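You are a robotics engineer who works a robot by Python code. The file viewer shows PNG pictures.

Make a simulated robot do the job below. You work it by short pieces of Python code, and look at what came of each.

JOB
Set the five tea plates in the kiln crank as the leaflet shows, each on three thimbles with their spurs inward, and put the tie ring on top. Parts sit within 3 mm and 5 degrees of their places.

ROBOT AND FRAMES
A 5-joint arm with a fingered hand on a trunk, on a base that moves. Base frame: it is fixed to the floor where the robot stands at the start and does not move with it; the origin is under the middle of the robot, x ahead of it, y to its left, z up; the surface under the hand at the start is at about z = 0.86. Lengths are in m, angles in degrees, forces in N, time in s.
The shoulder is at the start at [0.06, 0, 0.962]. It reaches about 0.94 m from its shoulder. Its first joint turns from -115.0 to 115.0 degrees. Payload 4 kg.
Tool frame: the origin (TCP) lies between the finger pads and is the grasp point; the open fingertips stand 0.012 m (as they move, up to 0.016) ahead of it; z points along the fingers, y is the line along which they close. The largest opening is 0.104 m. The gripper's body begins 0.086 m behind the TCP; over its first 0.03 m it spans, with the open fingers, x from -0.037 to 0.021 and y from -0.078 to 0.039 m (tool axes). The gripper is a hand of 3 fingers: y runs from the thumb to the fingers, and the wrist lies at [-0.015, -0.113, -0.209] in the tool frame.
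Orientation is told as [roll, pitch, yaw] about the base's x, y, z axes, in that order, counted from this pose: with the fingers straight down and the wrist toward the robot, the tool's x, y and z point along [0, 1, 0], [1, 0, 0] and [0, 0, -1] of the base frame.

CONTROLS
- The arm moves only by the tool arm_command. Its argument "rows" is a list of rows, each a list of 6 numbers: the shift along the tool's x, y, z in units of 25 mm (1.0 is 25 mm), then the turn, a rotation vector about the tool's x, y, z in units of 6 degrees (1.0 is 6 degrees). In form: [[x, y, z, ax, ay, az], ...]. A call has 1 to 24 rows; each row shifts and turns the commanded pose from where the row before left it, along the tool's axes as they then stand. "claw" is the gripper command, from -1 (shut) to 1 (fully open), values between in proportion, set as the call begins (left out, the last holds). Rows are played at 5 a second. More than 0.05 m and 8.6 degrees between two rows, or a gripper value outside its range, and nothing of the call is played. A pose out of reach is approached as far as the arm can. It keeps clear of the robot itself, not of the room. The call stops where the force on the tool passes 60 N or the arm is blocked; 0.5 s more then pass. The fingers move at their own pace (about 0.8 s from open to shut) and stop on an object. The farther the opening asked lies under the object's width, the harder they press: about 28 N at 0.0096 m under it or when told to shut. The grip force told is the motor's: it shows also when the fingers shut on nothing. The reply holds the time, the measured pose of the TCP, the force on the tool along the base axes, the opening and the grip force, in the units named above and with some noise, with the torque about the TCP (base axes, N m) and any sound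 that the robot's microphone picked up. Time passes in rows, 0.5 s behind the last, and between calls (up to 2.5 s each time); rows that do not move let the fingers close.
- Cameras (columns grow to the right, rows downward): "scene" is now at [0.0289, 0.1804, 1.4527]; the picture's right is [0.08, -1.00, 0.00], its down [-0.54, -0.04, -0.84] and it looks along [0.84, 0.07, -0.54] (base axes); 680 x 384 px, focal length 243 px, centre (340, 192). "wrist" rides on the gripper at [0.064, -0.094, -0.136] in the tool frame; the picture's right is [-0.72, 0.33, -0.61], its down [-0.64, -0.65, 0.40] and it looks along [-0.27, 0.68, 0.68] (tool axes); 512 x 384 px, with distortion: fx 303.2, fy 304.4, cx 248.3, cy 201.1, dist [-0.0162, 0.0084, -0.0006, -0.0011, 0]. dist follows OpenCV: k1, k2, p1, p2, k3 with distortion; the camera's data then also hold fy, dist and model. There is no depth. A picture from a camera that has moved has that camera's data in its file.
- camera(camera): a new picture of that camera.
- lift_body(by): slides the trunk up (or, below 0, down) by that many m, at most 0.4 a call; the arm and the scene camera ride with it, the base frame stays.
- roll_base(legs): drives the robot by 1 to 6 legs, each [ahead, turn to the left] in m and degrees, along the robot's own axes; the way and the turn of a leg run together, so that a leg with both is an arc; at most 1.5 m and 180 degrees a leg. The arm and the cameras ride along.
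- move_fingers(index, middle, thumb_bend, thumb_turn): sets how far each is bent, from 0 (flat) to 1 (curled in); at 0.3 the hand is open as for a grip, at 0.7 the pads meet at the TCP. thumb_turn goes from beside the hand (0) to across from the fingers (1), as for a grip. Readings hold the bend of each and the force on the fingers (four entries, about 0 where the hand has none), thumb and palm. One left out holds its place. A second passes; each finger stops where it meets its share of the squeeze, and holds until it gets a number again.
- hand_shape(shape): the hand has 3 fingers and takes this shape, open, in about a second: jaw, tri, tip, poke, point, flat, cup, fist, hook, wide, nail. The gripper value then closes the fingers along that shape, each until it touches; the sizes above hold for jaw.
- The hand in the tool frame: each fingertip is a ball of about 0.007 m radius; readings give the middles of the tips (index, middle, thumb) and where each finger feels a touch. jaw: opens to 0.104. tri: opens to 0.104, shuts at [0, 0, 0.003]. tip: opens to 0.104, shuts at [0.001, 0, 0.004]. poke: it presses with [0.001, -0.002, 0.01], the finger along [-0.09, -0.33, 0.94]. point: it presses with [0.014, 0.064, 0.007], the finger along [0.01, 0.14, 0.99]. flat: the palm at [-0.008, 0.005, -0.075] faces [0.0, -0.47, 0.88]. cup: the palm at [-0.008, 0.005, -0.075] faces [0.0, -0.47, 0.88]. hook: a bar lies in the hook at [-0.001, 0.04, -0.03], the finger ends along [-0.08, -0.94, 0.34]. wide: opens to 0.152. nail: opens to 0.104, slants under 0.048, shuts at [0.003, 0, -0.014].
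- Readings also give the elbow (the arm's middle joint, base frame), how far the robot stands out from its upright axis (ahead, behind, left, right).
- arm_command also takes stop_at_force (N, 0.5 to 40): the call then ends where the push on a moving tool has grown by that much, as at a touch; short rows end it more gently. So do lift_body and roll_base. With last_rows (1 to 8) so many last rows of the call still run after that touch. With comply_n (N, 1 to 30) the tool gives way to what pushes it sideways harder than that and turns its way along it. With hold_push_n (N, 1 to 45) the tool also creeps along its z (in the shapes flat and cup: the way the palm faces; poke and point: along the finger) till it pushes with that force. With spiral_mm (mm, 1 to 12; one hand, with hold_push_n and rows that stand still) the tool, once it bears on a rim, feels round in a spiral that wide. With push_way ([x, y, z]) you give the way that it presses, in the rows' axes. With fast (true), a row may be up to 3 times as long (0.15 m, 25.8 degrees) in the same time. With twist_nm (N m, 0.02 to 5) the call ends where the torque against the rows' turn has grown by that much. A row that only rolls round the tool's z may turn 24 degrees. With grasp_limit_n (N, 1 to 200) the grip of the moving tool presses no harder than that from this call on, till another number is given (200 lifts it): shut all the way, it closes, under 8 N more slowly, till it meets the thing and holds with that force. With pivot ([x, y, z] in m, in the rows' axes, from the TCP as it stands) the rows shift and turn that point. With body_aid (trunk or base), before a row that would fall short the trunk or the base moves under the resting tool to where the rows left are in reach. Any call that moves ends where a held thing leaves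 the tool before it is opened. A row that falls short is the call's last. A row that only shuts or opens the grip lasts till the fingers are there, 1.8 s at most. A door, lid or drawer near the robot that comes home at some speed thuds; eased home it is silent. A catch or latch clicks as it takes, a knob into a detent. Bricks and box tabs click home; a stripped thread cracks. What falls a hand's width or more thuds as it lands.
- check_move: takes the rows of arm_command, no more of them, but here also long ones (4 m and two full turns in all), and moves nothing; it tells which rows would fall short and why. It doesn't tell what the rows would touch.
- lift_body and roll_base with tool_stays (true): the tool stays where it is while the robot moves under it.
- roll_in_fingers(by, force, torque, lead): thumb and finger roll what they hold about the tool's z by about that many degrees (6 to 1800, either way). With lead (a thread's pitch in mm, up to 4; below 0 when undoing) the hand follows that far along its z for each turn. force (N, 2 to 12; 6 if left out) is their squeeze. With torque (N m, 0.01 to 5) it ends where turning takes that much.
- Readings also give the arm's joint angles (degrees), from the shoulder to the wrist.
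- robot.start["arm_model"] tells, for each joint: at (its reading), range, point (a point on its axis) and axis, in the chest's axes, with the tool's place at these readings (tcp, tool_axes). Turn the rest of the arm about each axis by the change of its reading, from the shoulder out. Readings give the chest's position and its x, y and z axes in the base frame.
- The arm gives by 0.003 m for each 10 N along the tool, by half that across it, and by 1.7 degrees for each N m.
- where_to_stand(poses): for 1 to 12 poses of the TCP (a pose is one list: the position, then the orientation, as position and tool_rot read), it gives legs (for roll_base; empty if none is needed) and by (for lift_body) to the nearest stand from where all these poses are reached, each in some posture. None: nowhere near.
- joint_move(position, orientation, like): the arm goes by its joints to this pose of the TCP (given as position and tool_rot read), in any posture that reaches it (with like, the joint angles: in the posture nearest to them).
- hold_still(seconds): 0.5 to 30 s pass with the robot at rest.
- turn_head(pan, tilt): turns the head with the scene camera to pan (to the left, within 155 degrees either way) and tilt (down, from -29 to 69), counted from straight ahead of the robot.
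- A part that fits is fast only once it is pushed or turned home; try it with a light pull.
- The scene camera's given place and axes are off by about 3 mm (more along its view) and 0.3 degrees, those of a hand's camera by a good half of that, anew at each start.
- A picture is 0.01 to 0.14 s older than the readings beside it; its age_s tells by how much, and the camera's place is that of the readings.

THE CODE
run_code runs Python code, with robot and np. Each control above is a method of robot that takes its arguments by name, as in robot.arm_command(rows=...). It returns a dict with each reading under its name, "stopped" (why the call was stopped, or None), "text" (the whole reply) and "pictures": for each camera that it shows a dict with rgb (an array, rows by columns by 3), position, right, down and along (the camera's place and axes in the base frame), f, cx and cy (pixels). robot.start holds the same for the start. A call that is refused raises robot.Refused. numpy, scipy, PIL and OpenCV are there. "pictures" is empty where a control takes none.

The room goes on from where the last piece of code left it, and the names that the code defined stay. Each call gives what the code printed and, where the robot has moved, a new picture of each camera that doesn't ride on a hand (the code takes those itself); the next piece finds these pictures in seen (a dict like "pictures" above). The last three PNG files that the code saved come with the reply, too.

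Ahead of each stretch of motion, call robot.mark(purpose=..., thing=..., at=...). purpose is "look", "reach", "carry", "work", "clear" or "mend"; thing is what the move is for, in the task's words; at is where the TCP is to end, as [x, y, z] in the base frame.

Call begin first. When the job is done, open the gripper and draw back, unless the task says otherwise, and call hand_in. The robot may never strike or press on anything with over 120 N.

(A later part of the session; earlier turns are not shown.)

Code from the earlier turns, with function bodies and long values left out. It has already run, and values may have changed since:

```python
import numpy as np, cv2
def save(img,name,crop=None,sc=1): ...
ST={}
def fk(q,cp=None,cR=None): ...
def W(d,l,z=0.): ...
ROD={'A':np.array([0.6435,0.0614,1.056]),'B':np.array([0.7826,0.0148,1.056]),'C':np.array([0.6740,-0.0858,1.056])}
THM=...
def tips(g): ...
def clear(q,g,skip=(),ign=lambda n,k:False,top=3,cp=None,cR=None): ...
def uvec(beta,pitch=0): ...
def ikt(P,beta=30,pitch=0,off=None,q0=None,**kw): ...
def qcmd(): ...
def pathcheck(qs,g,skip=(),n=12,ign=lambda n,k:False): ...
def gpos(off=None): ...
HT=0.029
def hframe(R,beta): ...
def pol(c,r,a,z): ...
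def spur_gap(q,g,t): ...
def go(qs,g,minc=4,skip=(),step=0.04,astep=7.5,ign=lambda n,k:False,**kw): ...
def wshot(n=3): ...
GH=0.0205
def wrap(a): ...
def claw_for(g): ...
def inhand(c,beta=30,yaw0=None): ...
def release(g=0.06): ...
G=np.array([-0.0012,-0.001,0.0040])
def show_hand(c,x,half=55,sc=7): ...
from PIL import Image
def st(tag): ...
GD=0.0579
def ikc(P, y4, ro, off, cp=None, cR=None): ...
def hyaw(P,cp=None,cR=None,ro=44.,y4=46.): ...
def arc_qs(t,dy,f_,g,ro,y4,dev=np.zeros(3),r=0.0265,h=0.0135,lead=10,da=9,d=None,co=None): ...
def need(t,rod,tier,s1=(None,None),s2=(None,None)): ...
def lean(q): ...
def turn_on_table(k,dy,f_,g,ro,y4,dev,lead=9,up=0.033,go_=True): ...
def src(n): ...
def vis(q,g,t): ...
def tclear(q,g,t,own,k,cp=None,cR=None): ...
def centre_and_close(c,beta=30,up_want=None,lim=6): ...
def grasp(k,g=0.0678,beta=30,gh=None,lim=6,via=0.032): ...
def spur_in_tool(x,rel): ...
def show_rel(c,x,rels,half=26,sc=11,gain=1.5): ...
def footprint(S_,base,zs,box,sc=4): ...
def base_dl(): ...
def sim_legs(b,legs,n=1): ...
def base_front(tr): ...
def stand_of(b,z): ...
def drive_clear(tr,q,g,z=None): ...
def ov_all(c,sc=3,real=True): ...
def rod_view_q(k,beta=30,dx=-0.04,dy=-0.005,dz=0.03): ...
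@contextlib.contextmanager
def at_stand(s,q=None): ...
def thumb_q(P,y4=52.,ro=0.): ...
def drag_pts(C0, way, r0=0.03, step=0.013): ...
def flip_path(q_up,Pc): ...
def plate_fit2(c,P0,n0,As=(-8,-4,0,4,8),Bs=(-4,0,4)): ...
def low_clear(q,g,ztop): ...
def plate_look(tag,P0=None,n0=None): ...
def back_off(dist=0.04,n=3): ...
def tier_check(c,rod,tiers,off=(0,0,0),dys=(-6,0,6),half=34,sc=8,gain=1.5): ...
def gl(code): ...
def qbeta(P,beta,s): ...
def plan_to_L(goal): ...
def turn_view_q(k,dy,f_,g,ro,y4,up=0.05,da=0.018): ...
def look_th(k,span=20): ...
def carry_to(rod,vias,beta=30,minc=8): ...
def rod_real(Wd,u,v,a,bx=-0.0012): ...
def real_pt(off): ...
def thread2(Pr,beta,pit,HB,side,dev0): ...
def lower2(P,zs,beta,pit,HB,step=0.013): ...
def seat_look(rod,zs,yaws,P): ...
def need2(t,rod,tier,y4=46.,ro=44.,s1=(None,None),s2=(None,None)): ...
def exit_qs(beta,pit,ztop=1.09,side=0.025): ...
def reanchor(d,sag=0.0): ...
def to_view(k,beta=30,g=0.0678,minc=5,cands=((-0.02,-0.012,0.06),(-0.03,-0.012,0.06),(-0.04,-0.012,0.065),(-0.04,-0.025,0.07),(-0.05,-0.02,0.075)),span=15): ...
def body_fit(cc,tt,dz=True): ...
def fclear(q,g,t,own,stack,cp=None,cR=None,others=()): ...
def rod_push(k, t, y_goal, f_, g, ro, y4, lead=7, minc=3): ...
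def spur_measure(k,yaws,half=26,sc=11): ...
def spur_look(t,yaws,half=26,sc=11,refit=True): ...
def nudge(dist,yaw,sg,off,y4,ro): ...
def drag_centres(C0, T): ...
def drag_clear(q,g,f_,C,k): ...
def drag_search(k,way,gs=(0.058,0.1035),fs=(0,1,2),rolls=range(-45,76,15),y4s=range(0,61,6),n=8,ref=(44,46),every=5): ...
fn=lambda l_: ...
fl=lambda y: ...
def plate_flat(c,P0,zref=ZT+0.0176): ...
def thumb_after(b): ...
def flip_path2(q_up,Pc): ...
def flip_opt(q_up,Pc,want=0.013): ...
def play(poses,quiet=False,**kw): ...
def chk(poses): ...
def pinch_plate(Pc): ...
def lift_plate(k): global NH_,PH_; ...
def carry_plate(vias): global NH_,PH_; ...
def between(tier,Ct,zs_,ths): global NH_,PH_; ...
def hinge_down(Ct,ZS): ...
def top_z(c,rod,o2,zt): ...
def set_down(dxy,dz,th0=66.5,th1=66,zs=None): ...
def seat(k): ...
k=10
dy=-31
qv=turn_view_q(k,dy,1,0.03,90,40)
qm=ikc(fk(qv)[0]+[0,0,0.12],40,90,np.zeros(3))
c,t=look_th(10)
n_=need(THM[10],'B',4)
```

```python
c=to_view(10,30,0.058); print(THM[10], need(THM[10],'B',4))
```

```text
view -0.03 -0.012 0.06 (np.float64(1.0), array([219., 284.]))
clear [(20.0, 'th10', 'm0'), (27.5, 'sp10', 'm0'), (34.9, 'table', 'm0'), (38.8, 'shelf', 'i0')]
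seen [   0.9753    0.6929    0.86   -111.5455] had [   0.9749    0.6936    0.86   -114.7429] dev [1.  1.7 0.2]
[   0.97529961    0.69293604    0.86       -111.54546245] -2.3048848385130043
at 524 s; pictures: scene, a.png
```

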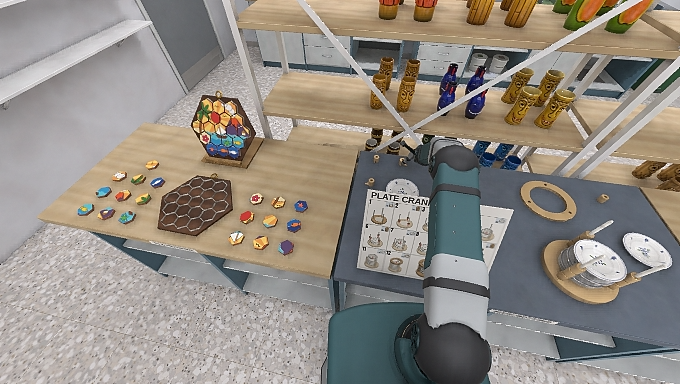

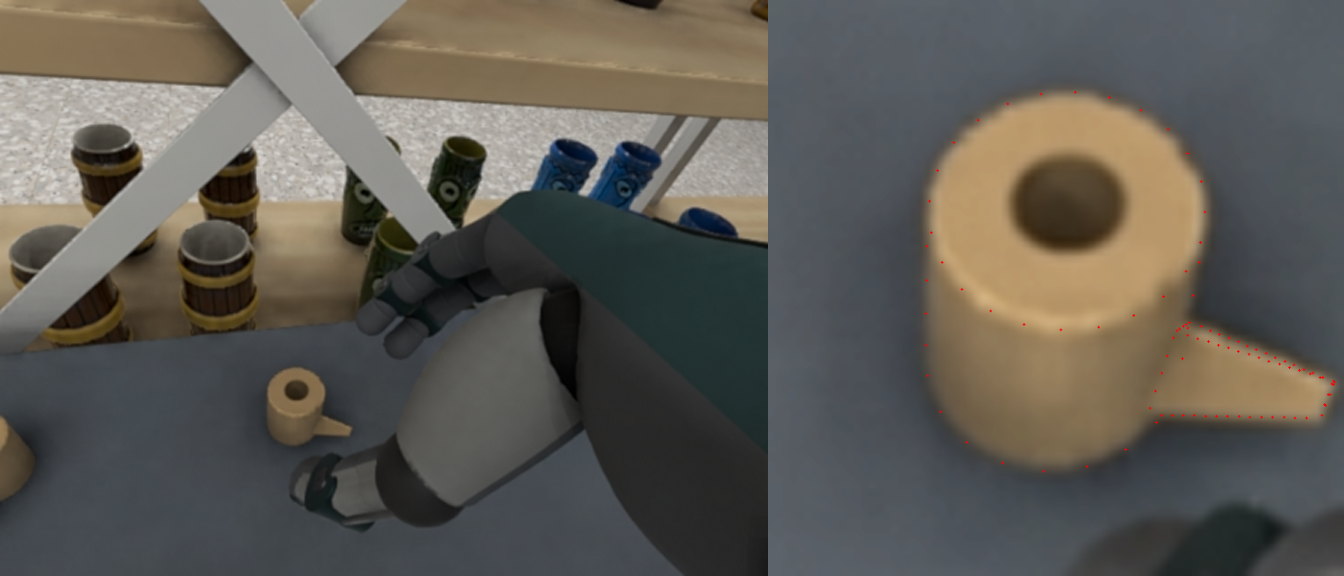

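```python
REL,cg=grasp(10,0.058,30,GH,lim=7); print('REL',REL)
Wd=wshot(); x=inhand(Wd,30)
Image.fromarray(np.hstack([cv2.resize(show_hand(Wd,x),(600,600)),cv2.resize(cg['rgb'],(800,600))])).save('a.png')
print('B yaw would be',wrap(REL+hyaw(np.r_[ROD['B'][:2],seat('B')+GH]))%360, seat('B'))
```

```text
clear [(8.4, 'table', 'm0'), (14.3, 'th10', 't0'), (16.6, 'shelf', 'i1'), (25.8, 'sp10', 'm0')]
at grasp [   0.9754    0.6914    0.86   -112.3139] [ 0.4 -0.  -0.2]
before closing: x -1.6 y -0.3 up 10.2 [48, 40, 28] [30.9  3.4]
t 527.3 p [0.9758, 0.6922, 0.8846] rot [29.9, 0.0, -21.6] F [-0.6, -0.2, -0.2] gap 0.0214 grip 6.3 stop None
closed t 527.3 p [0.9758, 0.6922, 0.8846] F [-0.6, -0.2, -0.2] Fm [0.05, -0.17, 0.16] gap 0.0214 ff [3.5, 2.7] 6.4 tips [[6.0, 17.6, 3.3], [-11.1, 16.9, 3.4], [0.1, -17.9, 3.0]] rel [[-0.6, -5.8, -0.7], [2.5, -4.9, 1.9], [-0.8, 5.6, -1.0]] None
REL -90.72898016239
in hand: x -1.2 y 2.2 up 9.0 [62, 40, 28] tilt [28.4  4.9]
B yaw would be 193.46742548365842 0.9734999999999999
at 527 s; pictures: scene, a.png
```

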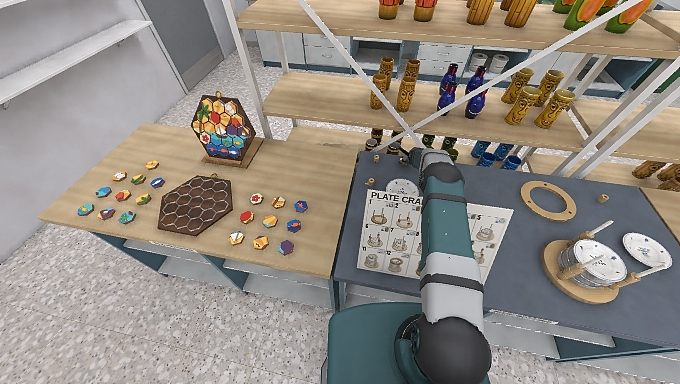

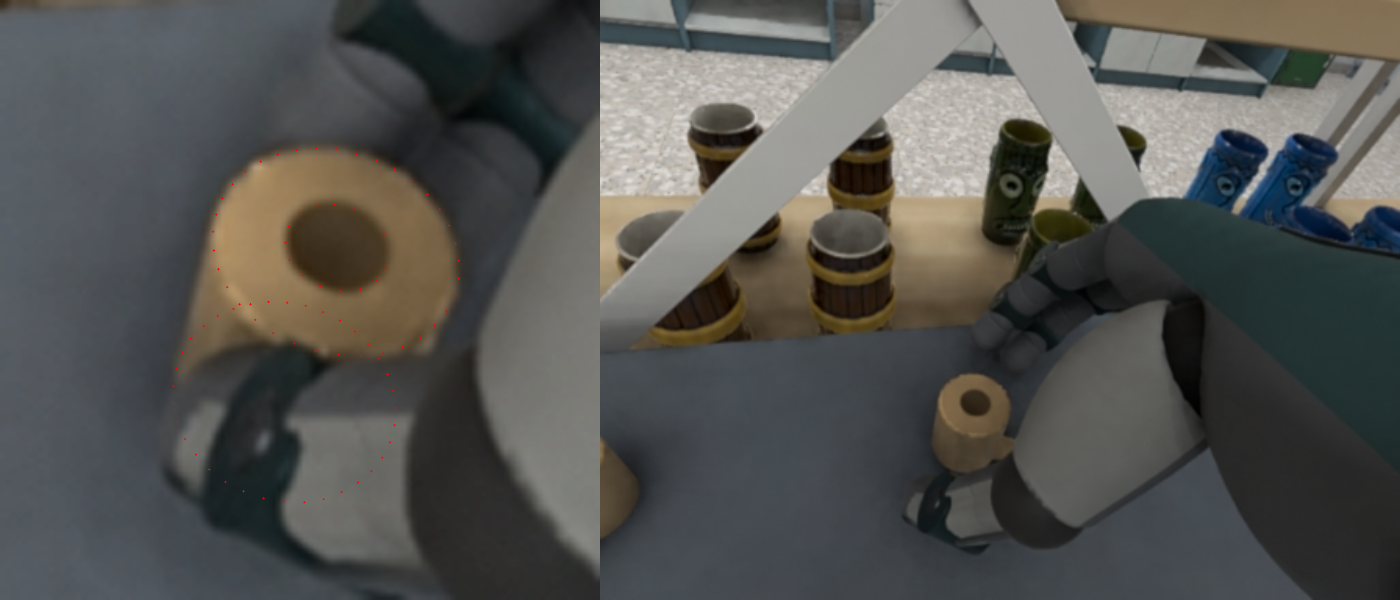

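```python
THM.pop(10)
Wd,a,b,x=carry_to('B',[W(1.02,0.40,1.03),W(0.90,0.08,1.13)])
```

```text
clear [(9.4, 'table', 'm0'), (26.1, 'shelf', 'i2'), (49.9, 'rodB', 'm0'), (52.9, 'leaflet', 'fore')]
t 532.4 p [0.7457, 0.0126, 1.1078] rot [30.2, 0.0, -78.0] F [0.1, 0.3, -0.2] gap 0.0208 grip 6.8 stop None
view t 532.4 p [0.7457, 0.0126, 1.1078] F [0.1, 0.3, -0.2] Fm None gap 0.0208 ff [3.3, 2.6] 5.9 tips [[6.0, 17.6, 3.3], [-11.3, 15.6, 4.3], [0.1, -17.9, 3.0]] rel [[-1.0, -5.7, -1.1], [3.9, -3.0, 1.4], [-0.5, 6.3, -0.6]] None
in hand: x -1.5 y 2.3 up 9.1 [61, 40, 27] tilt [25.2  5. ]
  centre y by thumb 1.6
tip predicted [175.34 276.99] (150, 251, 16) dev [ 1.4 -0.2 -3. ]
at 532 s; pictures: scene, a.png
```

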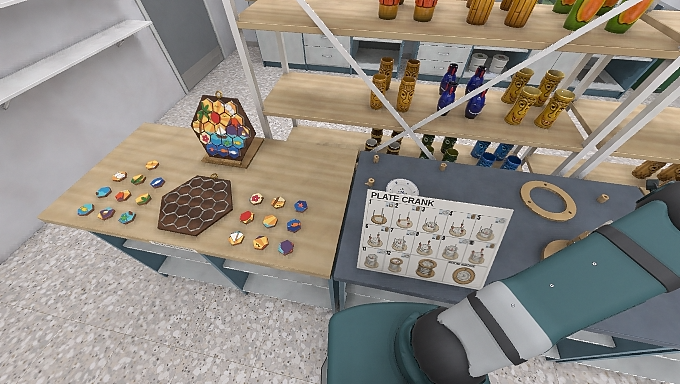

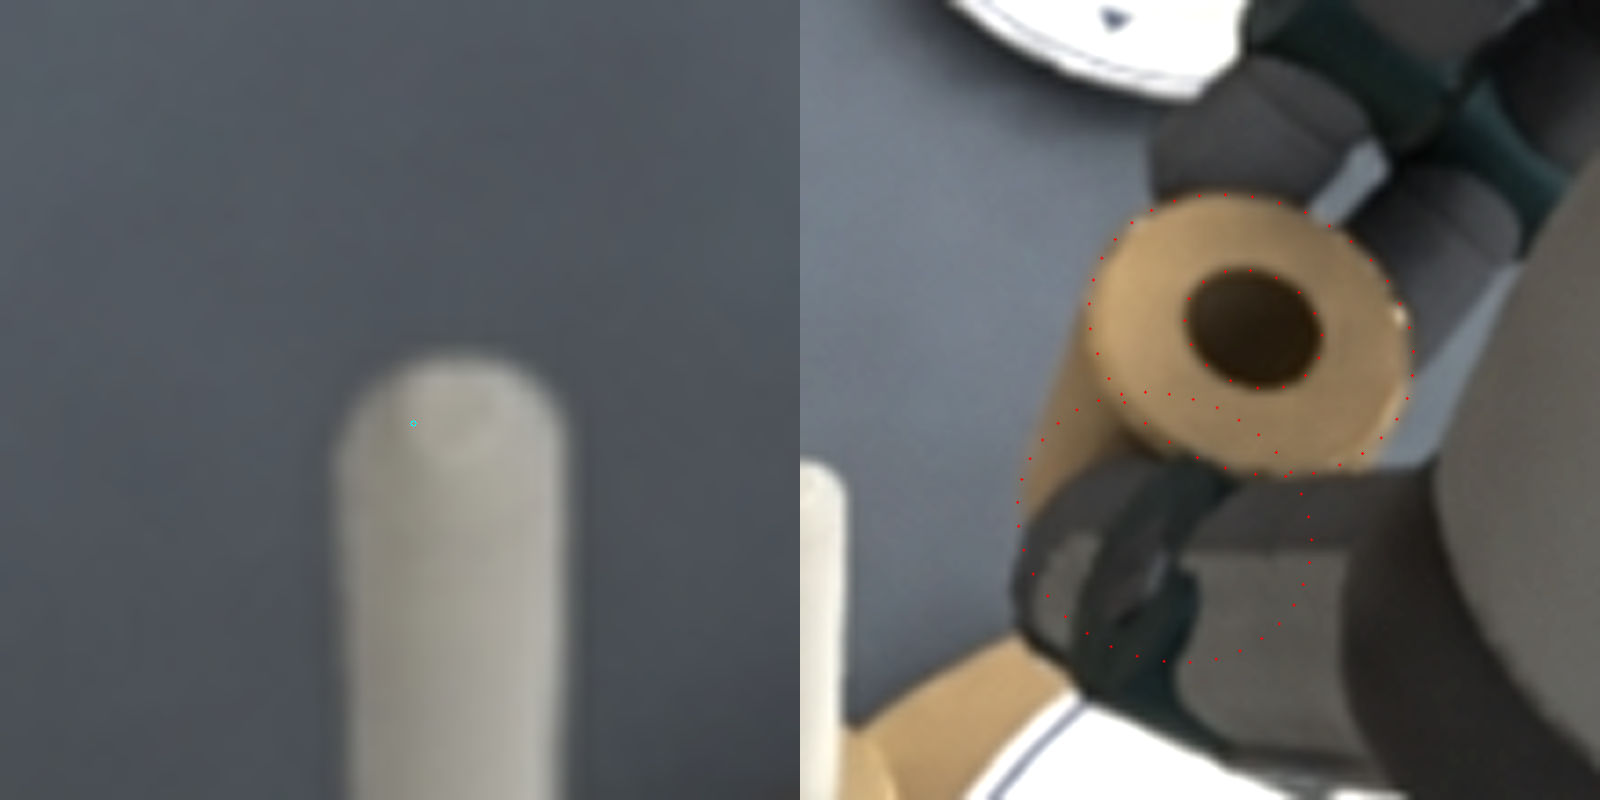

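```python
u_,v_=150+455/16-0.5,251+412/16-0.5
Pr=rod_real(Wd,u_,v_,a,0.0); print(Pr, (Pr-ROD['B'])*1e3)
def spur_at(rod,beta,pit,x,REL,z):
    q,e=ikt(np.r_[ROD[rod][:2],z],beta,pit,x[:3]+HT*uvec(beta,pit),ST['q']); R=fk(q)[1]
    V=spur_in_tool(np.r_[x[:3],beta,pit],REL); d_=R@(V[3:].mean(0)-V[:3].mean(0)); return round(np.degrees(np.arctan2(d_[1],d_[0]))%360,1),q.round(1)
for be,pi in ((30,0),(28,0),(26.5,1.7),(25,1.7)): print(be,pi,spur_at('B',be,pi,x,REL,0.9735))
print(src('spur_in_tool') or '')
```

```text
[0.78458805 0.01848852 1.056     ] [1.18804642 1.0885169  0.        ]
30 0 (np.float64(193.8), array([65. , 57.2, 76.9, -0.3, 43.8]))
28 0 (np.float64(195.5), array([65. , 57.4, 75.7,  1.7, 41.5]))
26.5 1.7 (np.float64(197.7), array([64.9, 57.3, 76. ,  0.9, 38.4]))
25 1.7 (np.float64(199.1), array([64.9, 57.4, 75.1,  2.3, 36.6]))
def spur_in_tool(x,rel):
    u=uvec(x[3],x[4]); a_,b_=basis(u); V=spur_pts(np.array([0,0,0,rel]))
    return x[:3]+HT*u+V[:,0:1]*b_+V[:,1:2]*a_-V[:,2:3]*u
at 532 s; pictures: none, as the robot has not moved
```

```python
Pr=0.75*Pr+0.25*ROD['B']; reanchor(ST['p']-ST['cmd'][0],-0.001)
GP=x[:3]+0.009*uvec(x[3],x[4]); BETA,PIT=27.5,0.5; HB=GP+(HT-0.009)*uvec(26.5,1.5)
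robot.mark(purpose='carry',thing='thimble',at=[float(Pr[0]),float(Pr[1]),float(seat('B')+GH)])
P,r=thread2(Pr,BETA,PIT,HB,-0.02*a,np.zeros(3)); st('on tip')
Wd2=wshot(); x2=inhand(Wd2,28); Image.fromarray(cv2.resize(show_hand(Wd2,x2),(700,700))).save('a.png')
```

```text
error above the tip [-1.5 -0.9  1.2]
t 535.9 p [0.7848, 0.0191, 1.046] rot [27.5, -0.5, -73.2] F [-0.3, 0.6, -1.1] gap 0.0207 grip 7.5 stop None
[0.53, 0.04, -0.29] real [0.7853 0.019  1.0221]
on tip t 535.9 p [0.7848, 0.0191, 1.046] F [-0.3, 0.6, -1.1] Fm [0.53, 0.04, -0.29] gap 0.0207 ff [3.5, 2.6] 6.2 tips [[6.0, 17.6, 3.3], [-11.3, 15.6, 3.2], [0.3, -18.5, 2.4]] rel [[-1.2, -5.5, -0.1], [2.5, -4.7, 1.6], [0.7, 5.1, 0.0]] None
in hand: x -1.1 y 1.6 up 9.2 [61, 25, 27] tilt [26.7  2.8]
at 536 s; pictures: scene, a.png
```

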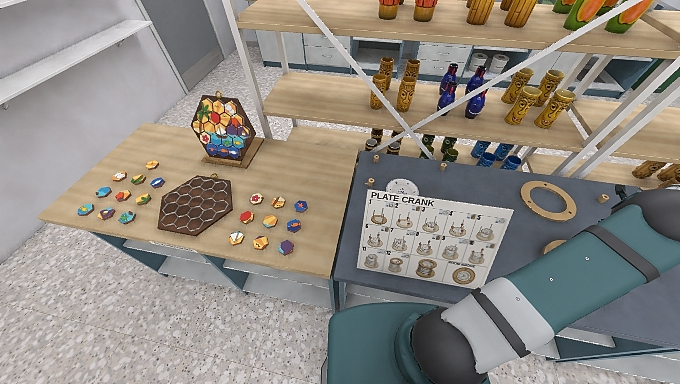

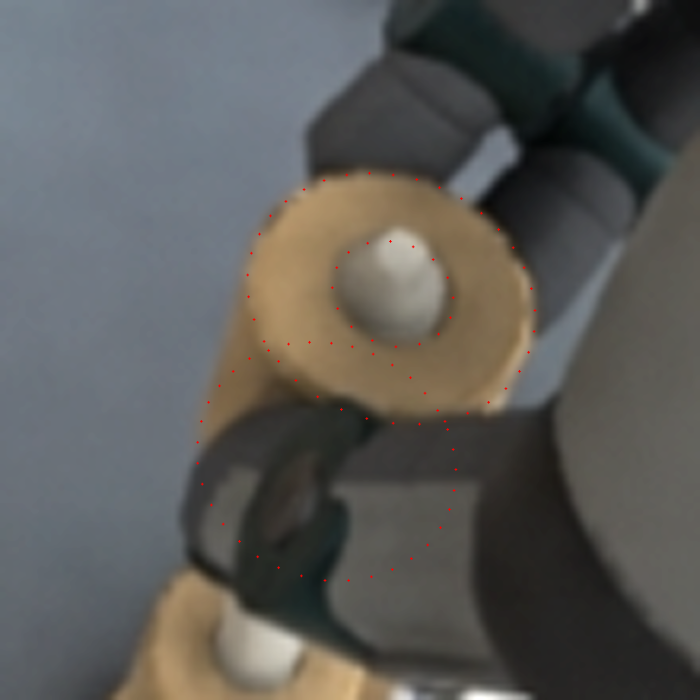

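```python
g0=gpos(GP); Fh=np.array(r['mean force'])[:2]; g0[:2]+=Fh/np.linalg.norm(Fh)*0.0003
zs=seat('B'); ps=[]
for s in (1/3,2/3,1):
    ps.append(fk(ikt(g0+[0,0,-0.033*s],27.5+3.5*s,0.5-0.5*s,GP,ST['q'])[0]))
r=play(ps,quiet=True); print(r['wrist_force'],r['stopped'])
BETA,PIT=31,0; HB=GP+(HT-0.009)*uvec(BETA,PIT); P=gpos(HB); print(P, real_pt(HB))
assert np.linalg.norm(r['wrist_force'])<3.5
r=lower2(P,zs,BETA,PIT,HB); st('seated')
Wd2=wshot(); x2=inhand(Wd2,30); Image.fromarray(np.hstack([cv2.resize(show_hand(Wd2,x2),(600,600)),cv2.resize(Wd2['rgb'],(800,600))])).save('a.png')
```

```text
[-0.9, 0.1, -0.6] None
[0.78557191 0.0185361  0.98877568] [0.78418157 0.01727397 0.98891677]
t 539.6 p [0.7834, 0.0189, 0.9964] rot [30.8, -0.2, -76.2] F [0.5, -0.3, 1.5] gap 0.0209 grip 6.3 stop stopped in row 6: the force on the tool changed by as much as was asked; the commanded pose now lies on the row's line, as far along as the tool got
bottom at [0.7856 0.0185 0.9725] [0.7837 0.0183 0.9725] seat 0.9734999999999999
seated t 539.6 p [0.7834, 0.0189, 0.9964] F [0.5, -0.3, 1.5] Fm None gap 0.0209 ff [3.6, 3.0] 6.2 tips [[6.0, 17.6, 3.3], [-11.3, 15.6, 3.2], [0.8, -17.9, 2.5]] rel [[-0.8, -5.5, -0.1], [2.6, -4.6, 1.6], [-0.7, 5.6, -0.8]] stopped in row 6: the force on the tool changed by as much as was asked; the commanded pose now lies on the row's line, as far along as the tool got
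in hand: x -0.9 y 1.0 up 10.1 [44, 18, 19] tilt [30.1  2.1]
at 540 s; pictures: scene, a.png
```

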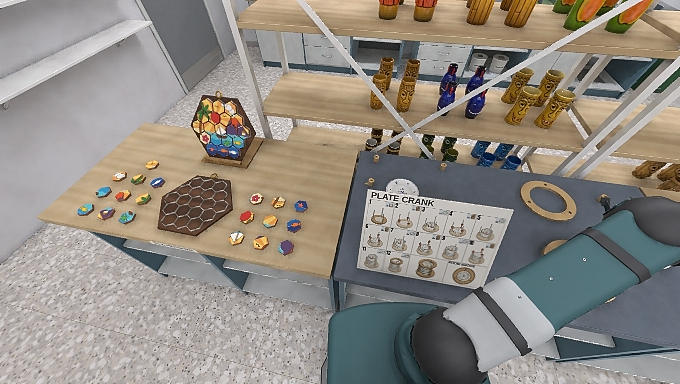

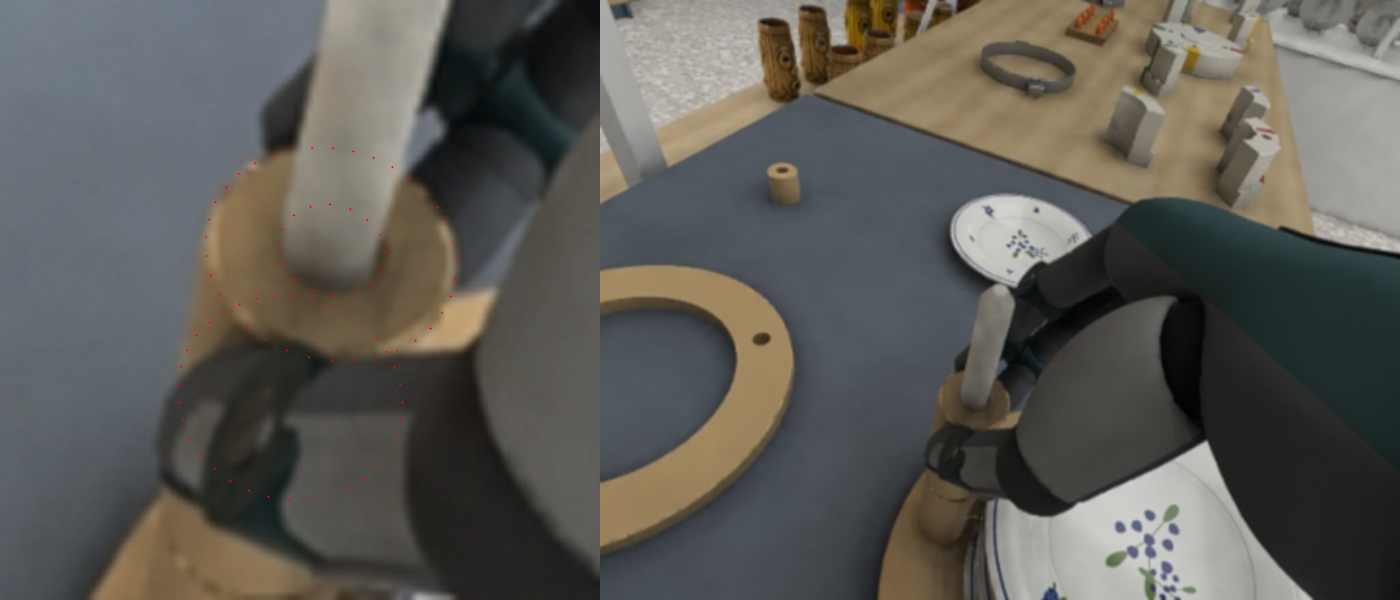

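```python
THM[10]=np.r_[ROD['B'][:2],0.9725,193.]
robot.mark(purpose='clear',thing='thimble',at=list(map(float,gpos()+[0,0,0.06])))
release(GD); qs=exit_qs(BETA,PIT,1.10); print([vis(q,GD,THM[10]) for q in qs])
print(pathcheck([qcmd()]+qs,GD))
c,tf=spur_look(THM[10],(187,192,197)); save(c['rgb'],'w.png',sc=2)
```

```text
t 541.2 p [0.7834, 0.0188, 0.9961] rot [30.9, -0.1, -76.2] F [0.1, -1.0, 0.0] gap 0.0561 grip 0.0 stop None
[(np.float64(0.0), array([259., 294.])), (np.float64(0.0), array([223., 311.])), (np.float64(0.0), array([218., 334.]))]
[(14.0, 'th10', 'm0'), (18.8, 'rodB', 'i2'), (18.8, 'th11', 'm0'), (22.5, 'rodA', 'roll')]
offset [0.2 2.4 0.5] yaw fit 186.0 dev [-1.8 -0.2 -0.3]
at 541 s; pictures: scene, a.png, w.png
```

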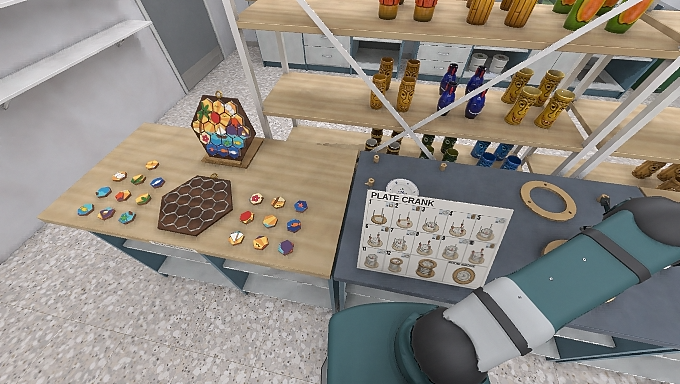

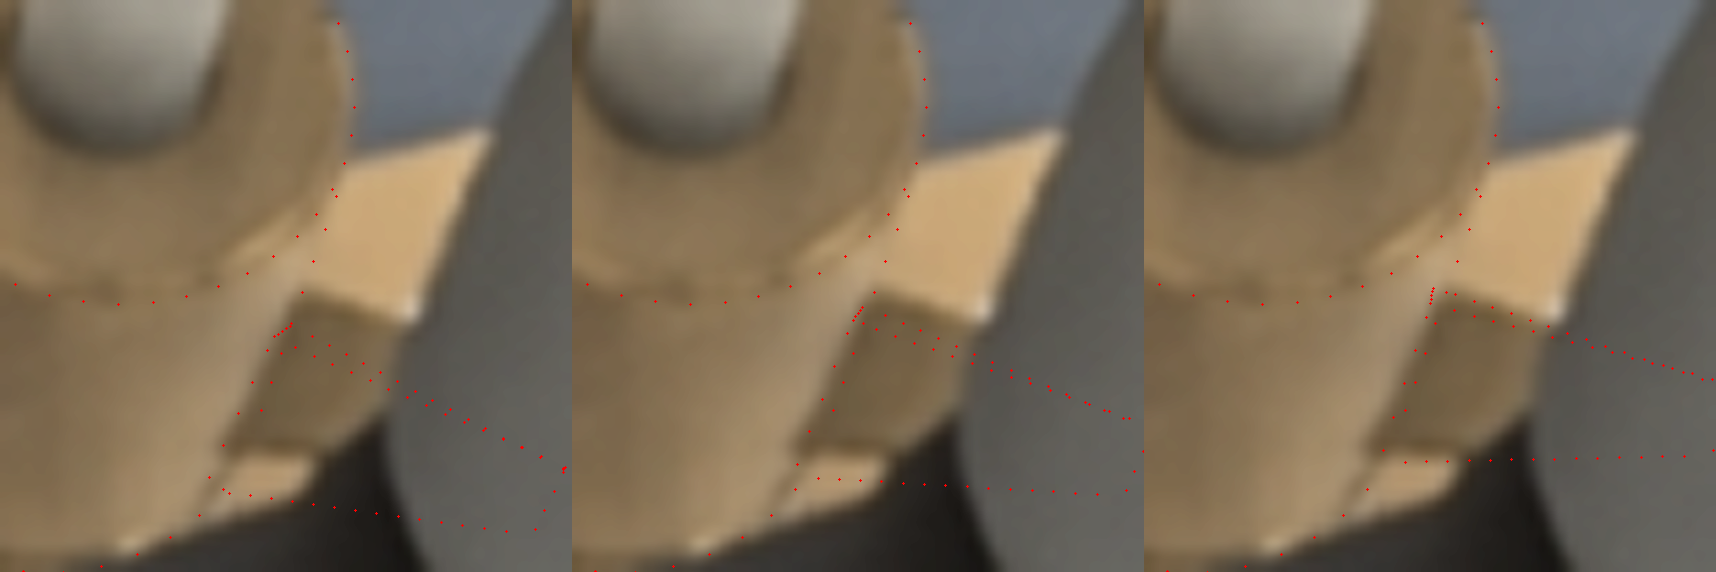

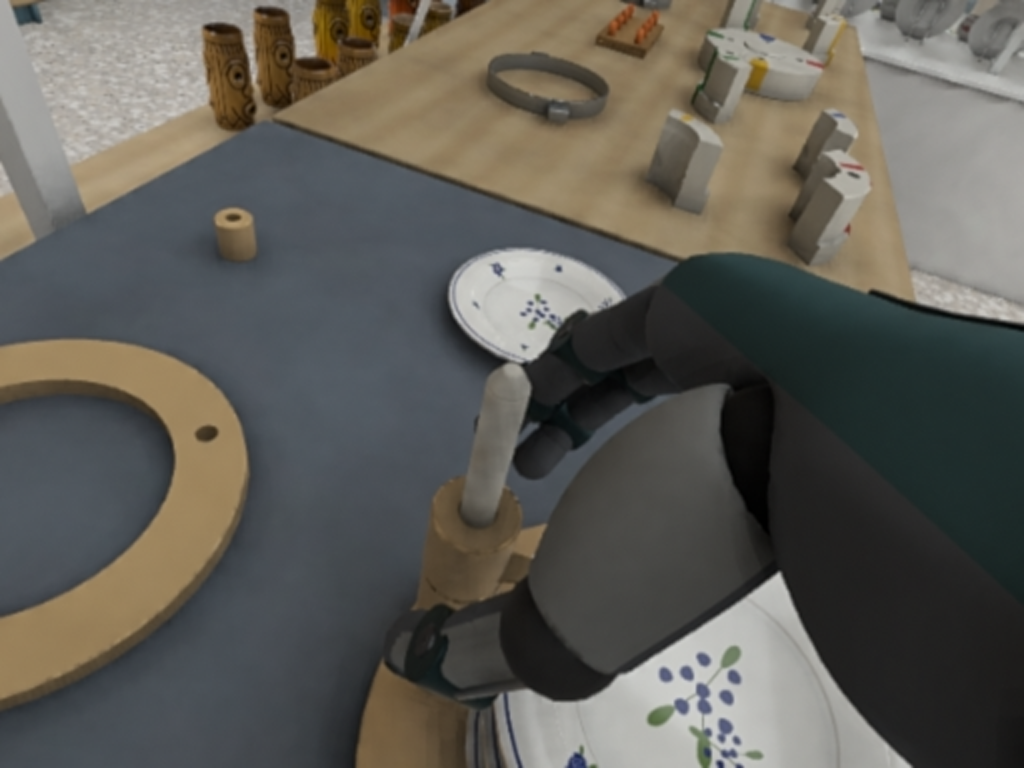

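```python
a_,b_=hframe(ST['cmd'][1],BETA); P0=gpos()
for dz in (0.06,0.08,0.11):
  for da in (-0.05,-0.035,-0.02,0,0.03):
    row=[]
    for db in (0.0,-0.02,-0.04,-0.06,-0.08,-0.11):
        q,e=ikt(P0+da*a_+db*b_+[0,0,dz],BETA,0,G,ST['q']); v=vis(q,GD,THM[10]); row.append((db,float(v[0]),v[1].astype(int).tolist(),clear(q,GD)[0][0]))
    print(dz,da,row)
print(a_,b_)
```

```text
0.06 -0.05 [(0.0, 0.97, [192, 300], 43.2), (-0.02, 1.0, [202, 278], 32.7), (-0.04, 1.0, [212, 258], 29.9), (-0.06, 1.0, [222, 240], 36.1), (-0.08, 0.86, [232, 224], 48.7), (-0.11, 0.14, [246, 204], 45.1)]
0.06 -0.035 [(0.0, 0.25, [211, 306], 32.1), (-0.02, 1.0, [220, 284], 18.3), (-0.04, 1.0, [230, 264], 14.4), (-0.06, 1.0, [239, 246], 23.8), (-0.08, 0.56, [248, 230], 39.6), (-0.11, 0.0, [261, 210], 53.1)]
0.06 -0.02 [(0.0, 0.0, [229, 314], 24.6), (-0.02, 0.22, [238, 291], 6.2), (-0.04, 0.83, [247, 271], -0.4), (-0.06, 1.0, [256, 253], 15.0), (-0.08, 0.14, [265, 237], 33.2), (-0.11, 0.0, [277, 216], 59.4)]
0.06 0 [(0.0, 0.0, [254, 324], 23.0), (-0.02, 0.0, [262, 301], 3.4), (-0.04, 0.0, [271, 281], -6.0), (-0.06, 0.06, [278, 263], 7.2), (-0.08, 0.42, [286, 247], 24.5), (-0.11, 0.64, [298, 226], 51.7)]
0.06 0.03 [(0.0, 0.94, [292, 342], 31.7), (-0.02, 0.0, [299, 319], 18.0), (-0.04, 0.0, [306, 298], 7.8), (-0.06, 0.0, [313, 279], 11.0), (-0.08, 0.0, [320, 263], 25.3), (-0.11, 0.0, [331, 242], 51.4)]
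0.08 -0.05 [(0.0, 0.67, [191, 311], 47.1), (-0.02, 1.0, [201, 289], 37.5), (-0.04, 1.0, [211, 270], 35.0), (-0.06, 1.0, [220, 252], 40.6), (-0.08, 1.0, [229, 237], 52.2), (-0.11, 0.06, [243, 217], 57.0)]
0.08 -0.035 [(0.0, 0.0, [209, 317], 37.0), (-0.02, 0.61, [218, 295], 25.4), (-0.04, 1.0, [227, 276], 22.4), (-0.06, 1.0, [236, 258], 29.8), (-0.08, 1.0, [245, 243], 43.9), (-0.11, 0.0, [258, 222], 69.7)]
0.08 -0.02 [(0.0, 0.0, [226, 324], 30.5), (-0.02, 0.0, [235, 302], 17.1), (-0.04, 0.39, [244, 282], 14.2), (-0.06, 0.94, [252, 265], 23.0), (-0.08, 1.0, [261, 249], 39.2), (-0.11, 0.0, [273, 229], 63.6)]
0.08 0 [(0.0, 0.0, [250, 334], 25.0), (-0.02, 0.0, [258, 311], 8.2), (-0.04, 0.0, [266, 292], 4.1), (-0.06, 0.0, [274, 274], 15.8), (-0.08, 0.08, [281, 259], 31.8), (-0.11, 0.47, [293, 238], 57.7)]
0.08 0.03 [(0.0, 1.0, [285, 351], 33.2), (-0.02, 0.28, [292, 328], 21.1), (-0.04, 0.0, [299, 308], 18.2), (-0.06, 0.0, [306, 290], 23.7), (-0.08, 0.0, [313, 274], 35.7), (-0.11, 0.0, [324, 254], 59.2)]
0.11 -0.05 [(0.0, 0.61, [191, 325], 63.9), (-0.02, 0.61, [200, 304], 57.0), (-0.04, 1.0, [209, 286], 55.3), (-0.06, 1.0, [218, 269], 59.1), (-0.08, 1.0, [226, 254], 68.0), (-0.11, 1.0, [239, 234], 72.4)]
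0.11 -0.035 [(0.0, 0.08, [207, 331], 56.6), (-0.02, 0.0, [216, 310], 49.1), (-0.04, 0.67, [224, 291], 47.3), (-0.06, 1.0, [232, 274], 51.7), (-0.08, 1.0, [241, 259], 61.4), (-0.11, 0.67, [253, 239], 82.1)]
0.11 -0.02 [(0.0, 0.25, [223, 337], 49.0), (-0.02, 0.0, [231, 316], 40.6), (-0.04, 0.0, [239, 297], 38.7), (-0.06, 0.33, [247, 280], 43.7), (-0.08, 0.81, [255, 265], 54.5), (-0.11, 0.75, [267, 245], 76.7)]
0.11 0 [(0.0, 0.78, [244, 346], 43.9), (-0.02, 0.0, [252, 325], 35.4), (-0.04, 0.0, [260, 306], 34.1), (-0.06, 0.0, [267, 289], 38.8), (-0.08, 0.0, [275, 274], 50.3), (-0.11, 0.06, [286, 254], 73.1)]
0.11 0.03 [(0.0, 1.0, [277, 362], 49.4), (-0.02, 0.86, [283, 341], 41.5), (-0.04, 0.0, [290, 322], 40.0), (-0.06, 0.0, [297, 305], 45.4), (-0.08, 0.0, [304, 289], 56.0), (-0.11, 0.0, [314, 269], 75.9)]
[ 9.71051122e-01  2.38871763e-01 -8.50343118e-16] [ 2.38871763e-01 -9.71051122e-01  2.45636844e-15]
at 541 s; pictures: none, as the robot has not moved
```

```python
q1=ikt(P0+[0,0,0.015]-0.006*a_,BETA,0,G,ST['q'])[0]; q2=ikt(P0+[0,0,0.05]-0.035*a_,BETA,0,G,q1)[0]; q3=ikt(P0+[0,0,0.07]-0.042*a_-0.045*b_,BETA,0,G,q1)[0]
go([q1,q2,q3],GD,minc=8,quiet=True,step=0.025)
c,tf=spur_look(THM[10],(187,192,197)); save(c['rgb'],'w.png',sc=2)
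```

```text
clear [(14.0, 'th10', 'm0'), (18.8, 'rodB', 'i2'), (18.8, 'th11', 'm0'), (22.5, 'rodA', 'roll')]
offset [-0.8  0.9  0.5] yaw fit 197.6 dev [-2.8 -1.8 -0.2]
at 543 s; pictures: scene, a.png, w.png
```

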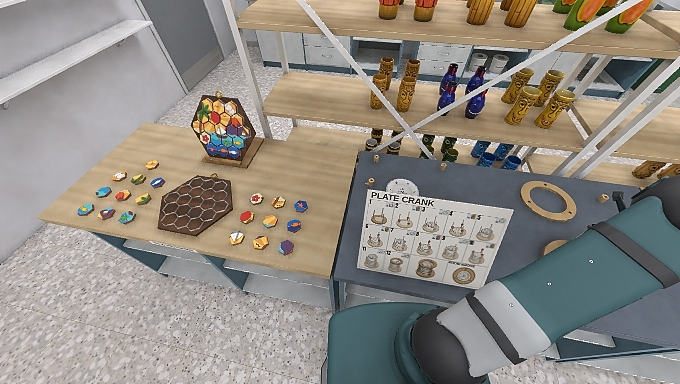

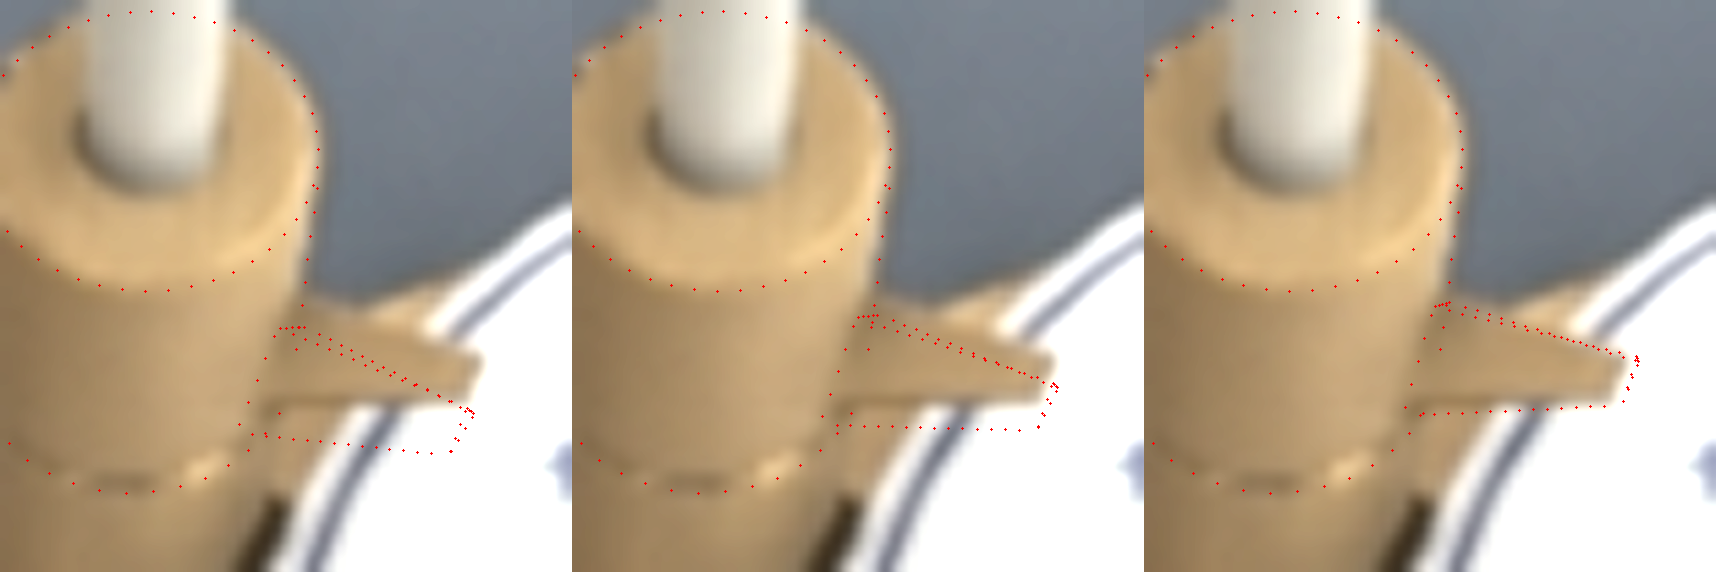

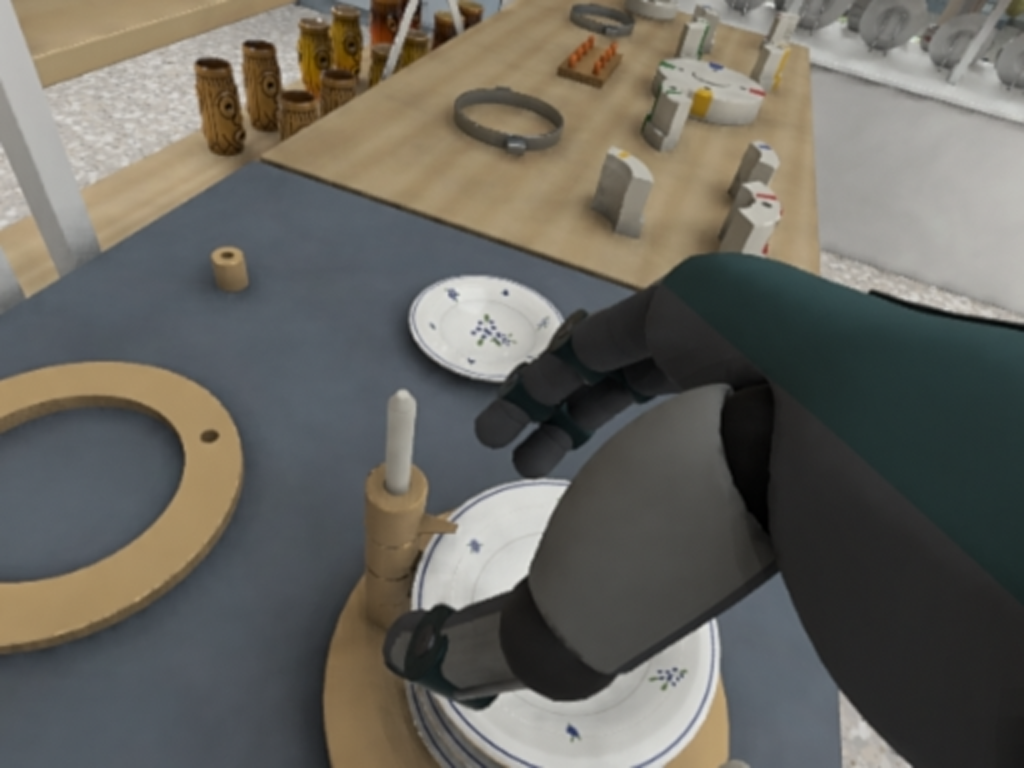

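```python
THM[10]=np.r_[ROD['B'][:2],0.9728,198.]
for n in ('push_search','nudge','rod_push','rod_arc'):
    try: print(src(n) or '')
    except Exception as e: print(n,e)
```

```text
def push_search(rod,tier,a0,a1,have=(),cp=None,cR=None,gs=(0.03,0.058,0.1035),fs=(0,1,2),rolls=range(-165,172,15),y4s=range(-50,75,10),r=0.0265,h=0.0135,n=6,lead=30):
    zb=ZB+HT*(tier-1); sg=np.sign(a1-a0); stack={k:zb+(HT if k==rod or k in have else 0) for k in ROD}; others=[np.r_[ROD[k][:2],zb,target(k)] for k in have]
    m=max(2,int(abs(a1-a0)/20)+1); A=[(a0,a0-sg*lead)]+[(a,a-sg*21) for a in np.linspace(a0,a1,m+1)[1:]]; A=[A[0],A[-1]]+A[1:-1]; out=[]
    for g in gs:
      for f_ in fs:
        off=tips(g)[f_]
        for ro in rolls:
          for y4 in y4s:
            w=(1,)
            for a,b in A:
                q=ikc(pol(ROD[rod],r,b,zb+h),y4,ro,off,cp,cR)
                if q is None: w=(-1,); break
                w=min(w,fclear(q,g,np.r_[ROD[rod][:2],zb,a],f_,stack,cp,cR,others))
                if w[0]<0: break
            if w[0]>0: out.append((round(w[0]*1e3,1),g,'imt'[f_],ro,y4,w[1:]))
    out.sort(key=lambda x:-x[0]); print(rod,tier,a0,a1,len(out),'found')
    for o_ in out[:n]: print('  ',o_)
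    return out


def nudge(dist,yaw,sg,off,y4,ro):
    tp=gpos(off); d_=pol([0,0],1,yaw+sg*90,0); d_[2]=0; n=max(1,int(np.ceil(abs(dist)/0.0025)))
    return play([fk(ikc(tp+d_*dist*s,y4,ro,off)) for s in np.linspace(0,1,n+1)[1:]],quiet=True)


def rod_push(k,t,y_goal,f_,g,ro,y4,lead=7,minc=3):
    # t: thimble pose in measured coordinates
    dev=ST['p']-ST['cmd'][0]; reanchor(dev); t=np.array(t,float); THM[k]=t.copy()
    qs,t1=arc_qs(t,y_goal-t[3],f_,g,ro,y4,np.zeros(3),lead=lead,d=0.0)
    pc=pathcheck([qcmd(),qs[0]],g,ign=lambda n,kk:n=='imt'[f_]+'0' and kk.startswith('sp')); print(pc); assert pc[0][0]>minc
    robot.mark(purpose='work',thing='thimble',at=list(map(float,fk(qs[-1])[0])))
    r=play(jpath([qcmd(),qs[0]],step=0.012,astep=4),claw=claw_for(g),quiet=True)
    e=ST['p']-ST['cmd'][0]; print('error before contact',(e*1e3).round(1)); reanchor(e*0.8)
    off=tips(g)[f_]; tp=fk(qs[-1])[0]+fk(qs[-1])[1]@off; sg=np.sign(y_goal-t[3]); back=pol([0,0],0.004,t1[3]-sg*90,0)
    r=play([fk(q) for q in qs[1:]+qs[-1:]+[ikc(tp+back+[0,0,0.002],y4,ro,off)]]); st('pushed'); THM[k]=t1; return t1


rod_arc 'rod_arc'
at 543 s; pictures: none, as the robot has not moved
```

```python
print(ST['q'].round(1), lean(ST['q']))
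out=[]
t=THM[10]
for g in (0.045,0.058,0.08):
  for f_ in (0,1):
    off=tips(g)[f_]
    for ro in range(15,106,15):
      for y4 in range(25,70,5):
        w=(1,)
        for bb,yy in ((198+32,198),(192+21,192)):
            q=ikc(pol(t,0.0265,bb,t[2]+0.0135),y4,ro,off)
            if q is None: w=(-1,); break
            tt=np.r_[t[:3],yy]; w=min(w,tclear(q,g,tt,f_,10))
        if w[0]>0: out.append((round(w[0]*1e3,1),g,'imt'[f_],ro,y4,w[1:],float(vis(q,g,tt)[0])))
out.sort(key=lambda x:-(min(x[0],9)-0.03*abs(x[3]-45)-0.05*abs(x[4]-46)+5*x[-1]))
for o in out[:15]: print(o)
```

```text
[65.9 41.5 95.  -3.5 44.8] 47.00800000000001
(np.float64(10.4), 0.058, 'i', 45, 45, ('rodA', 'palm'), 0.86)
(np.float64(10.1), 0.045, 'i', 45, 45, ('rodA', 'roll'), 0.83)
(np.float64(10.6), 0.08, 'i', 45, 40, ('spur', 'i1'), 0.86)
(np.float64(13.4), 0.045, 'i', 45, 40, ('pl3', 'm0'), 0.83)
(np.float64(13.3), 0.058, 'i', 45, 40, ('pl3', 'm0'), 0.83)
(np.float64(14.1), 0.045, 'i', 30, 45, ('rodA', 'palm'), 0.86)
(np.float64(13.0), 0.058, 'i', 30, 45, ('rodA', 'palm'), 0.86)
(np.float64(9.5), 0.08, 'i', 30, 45, ('rodA', 'palm'), 0.86)
(np.float64(11.8), 0.045, 'm', 60, 45, ('rodB', 'i0'), 0.83)
(np.float64(11.3), 0.058, 'm', 60, 45, ('rodB', 'i0'), 0.83)
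(np.float64(13.1), 0.08, 'm', 60, 45, ('rodB', 'i0'), 0.83)
(np.float64(13.7), 0.045, 'i', 45, 35, ('spur', 'm0'), 0.83)
(np.float64(14.2), 0.058, 'i', 45, 35, ('spur', 'm0'), 0.83)
(np.float64(11.8), 0.08, 'i', 45, 35, ('spur', 'i1'), 0.83)
(np.float64(17.8), 0.045, 'i', 30, 40, ('pl3', 'm0'), 0.86)
at 543 s; pictures: none, as the robot has not moved
```

```python
g_,f_,ro,y4=0.058,0,45,40; off=tips(g_)[f_]
reanchor(ST['p']-ST['cmd'][0],-0.0005)
t=np.r_[ROD['B'][:2]+[-0.0003,0.0008],0.9730,198.]; THM[10]=t
qs,t1=arc_qs(t,-6,f_,g_,ro,y4,np.zeros(3),lead=8,d=0.0)
tp=fk(qs[0])[0]+fk(qs[0])[1]@off; qa=ikc(tp+[0,0,0.03]+pol([0,0],0.004,288,0),y4,ro,off)
robot.mark(purpose='mend',thing='thimble',at=list(map(float,fk(qs[-1])[0])))
go([qa,qs[0]],g_,minc=2.5,step=0.025,quiet=True,claw=claw_for(g_)); st('beside')
c,tf=spur_look(THM[10],(192,195,198))
print('gap to spur',spur_gap(ST['q'],g_,t), 'tip real',real_pt(off).round(4),tp.round(4))
```

```text
contact offsets 20.7 20.7
clear [(3.0, 'sp10', 'i0'), (5.5, 'th10', 'i0'), (7.8, 'pl3', 'm0'), (11.9, 'th11', 'i0')]
beside t 544.1 p [0.7512, 0.0306, 0.99] F [0.1, 0.2, 0.2] Fm None gap 0.0561 ff [0.0, 0.0] 0.1 tips [[5.9, 33.9, 3.8], [-11.6, 36.4, 4.8], [-1.3, -36.8, 2.4]] rel [None, None, None] None
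offset [0.7 0.3 0.4] yaw fit 197.3 dev [ 1.2 -1.5 -0.7]
gap to spur 0.004952458909780585 tip real [ 0.766  -0.0026  0.9858] [ 0.7649 -0.0011  0.9864]
at 544 s; pictures: scene, a.png
```

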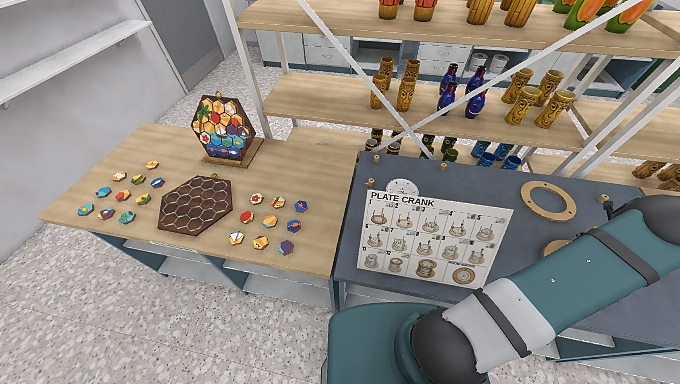

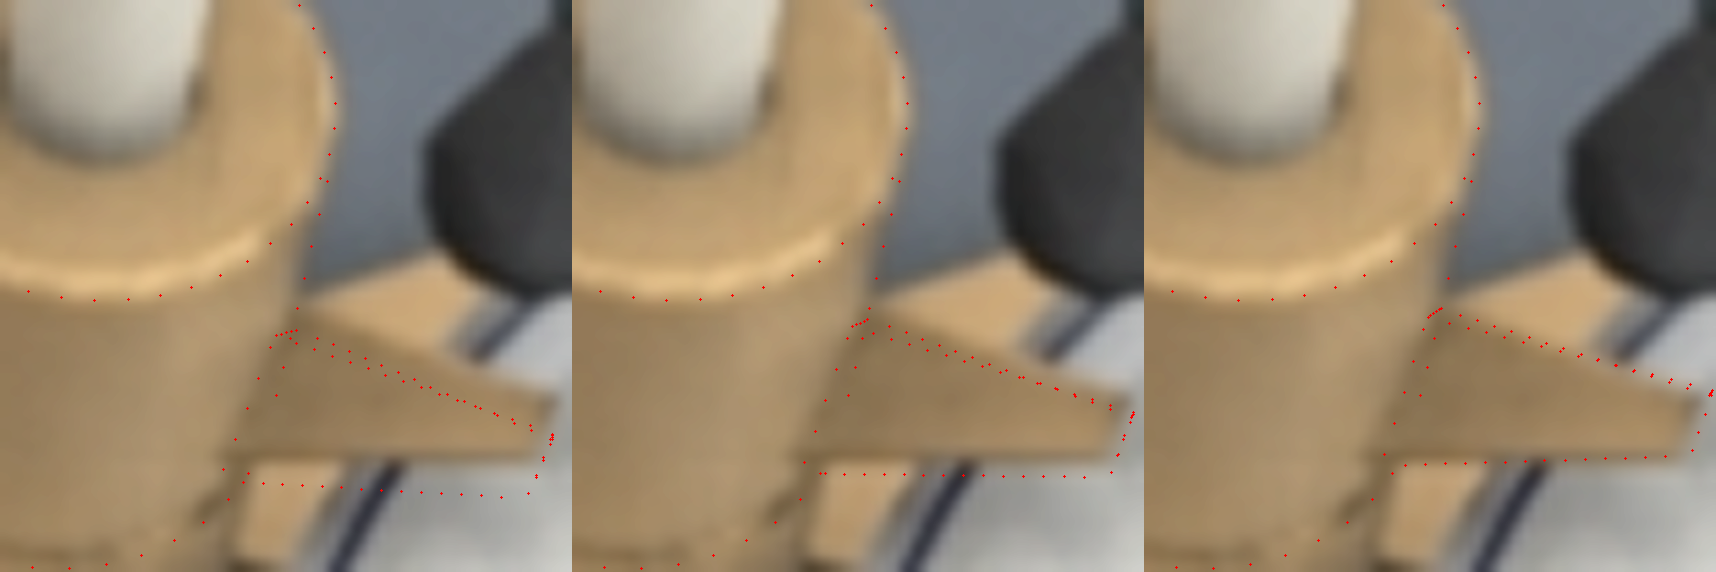

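```python
nudge(0.0068,196,-1,off,y4,ro); st('nudged')
c,tf=spur_look(np.r_[THM[10][:3],194.],(189,192,195))
```

```text
nudged t 545.2 p [0.7477, 0.0378, 0.9893] F [-1.1, 0.1, -0.8] Fm None gap 0.0564 ff [0.1, 0.0] 0.0 tips [[5.9, 33.9, 3.8], [-11.6, 36.4, 4.8], [-1.3, -36.8, 2.4]] rel [None, None, None] None
offset [ 0.   0.7 -0.1] yaw fit 192.1 dev [-0.3 -0.8 -1.3]
at 545 s; pictures: scene, a.png
```

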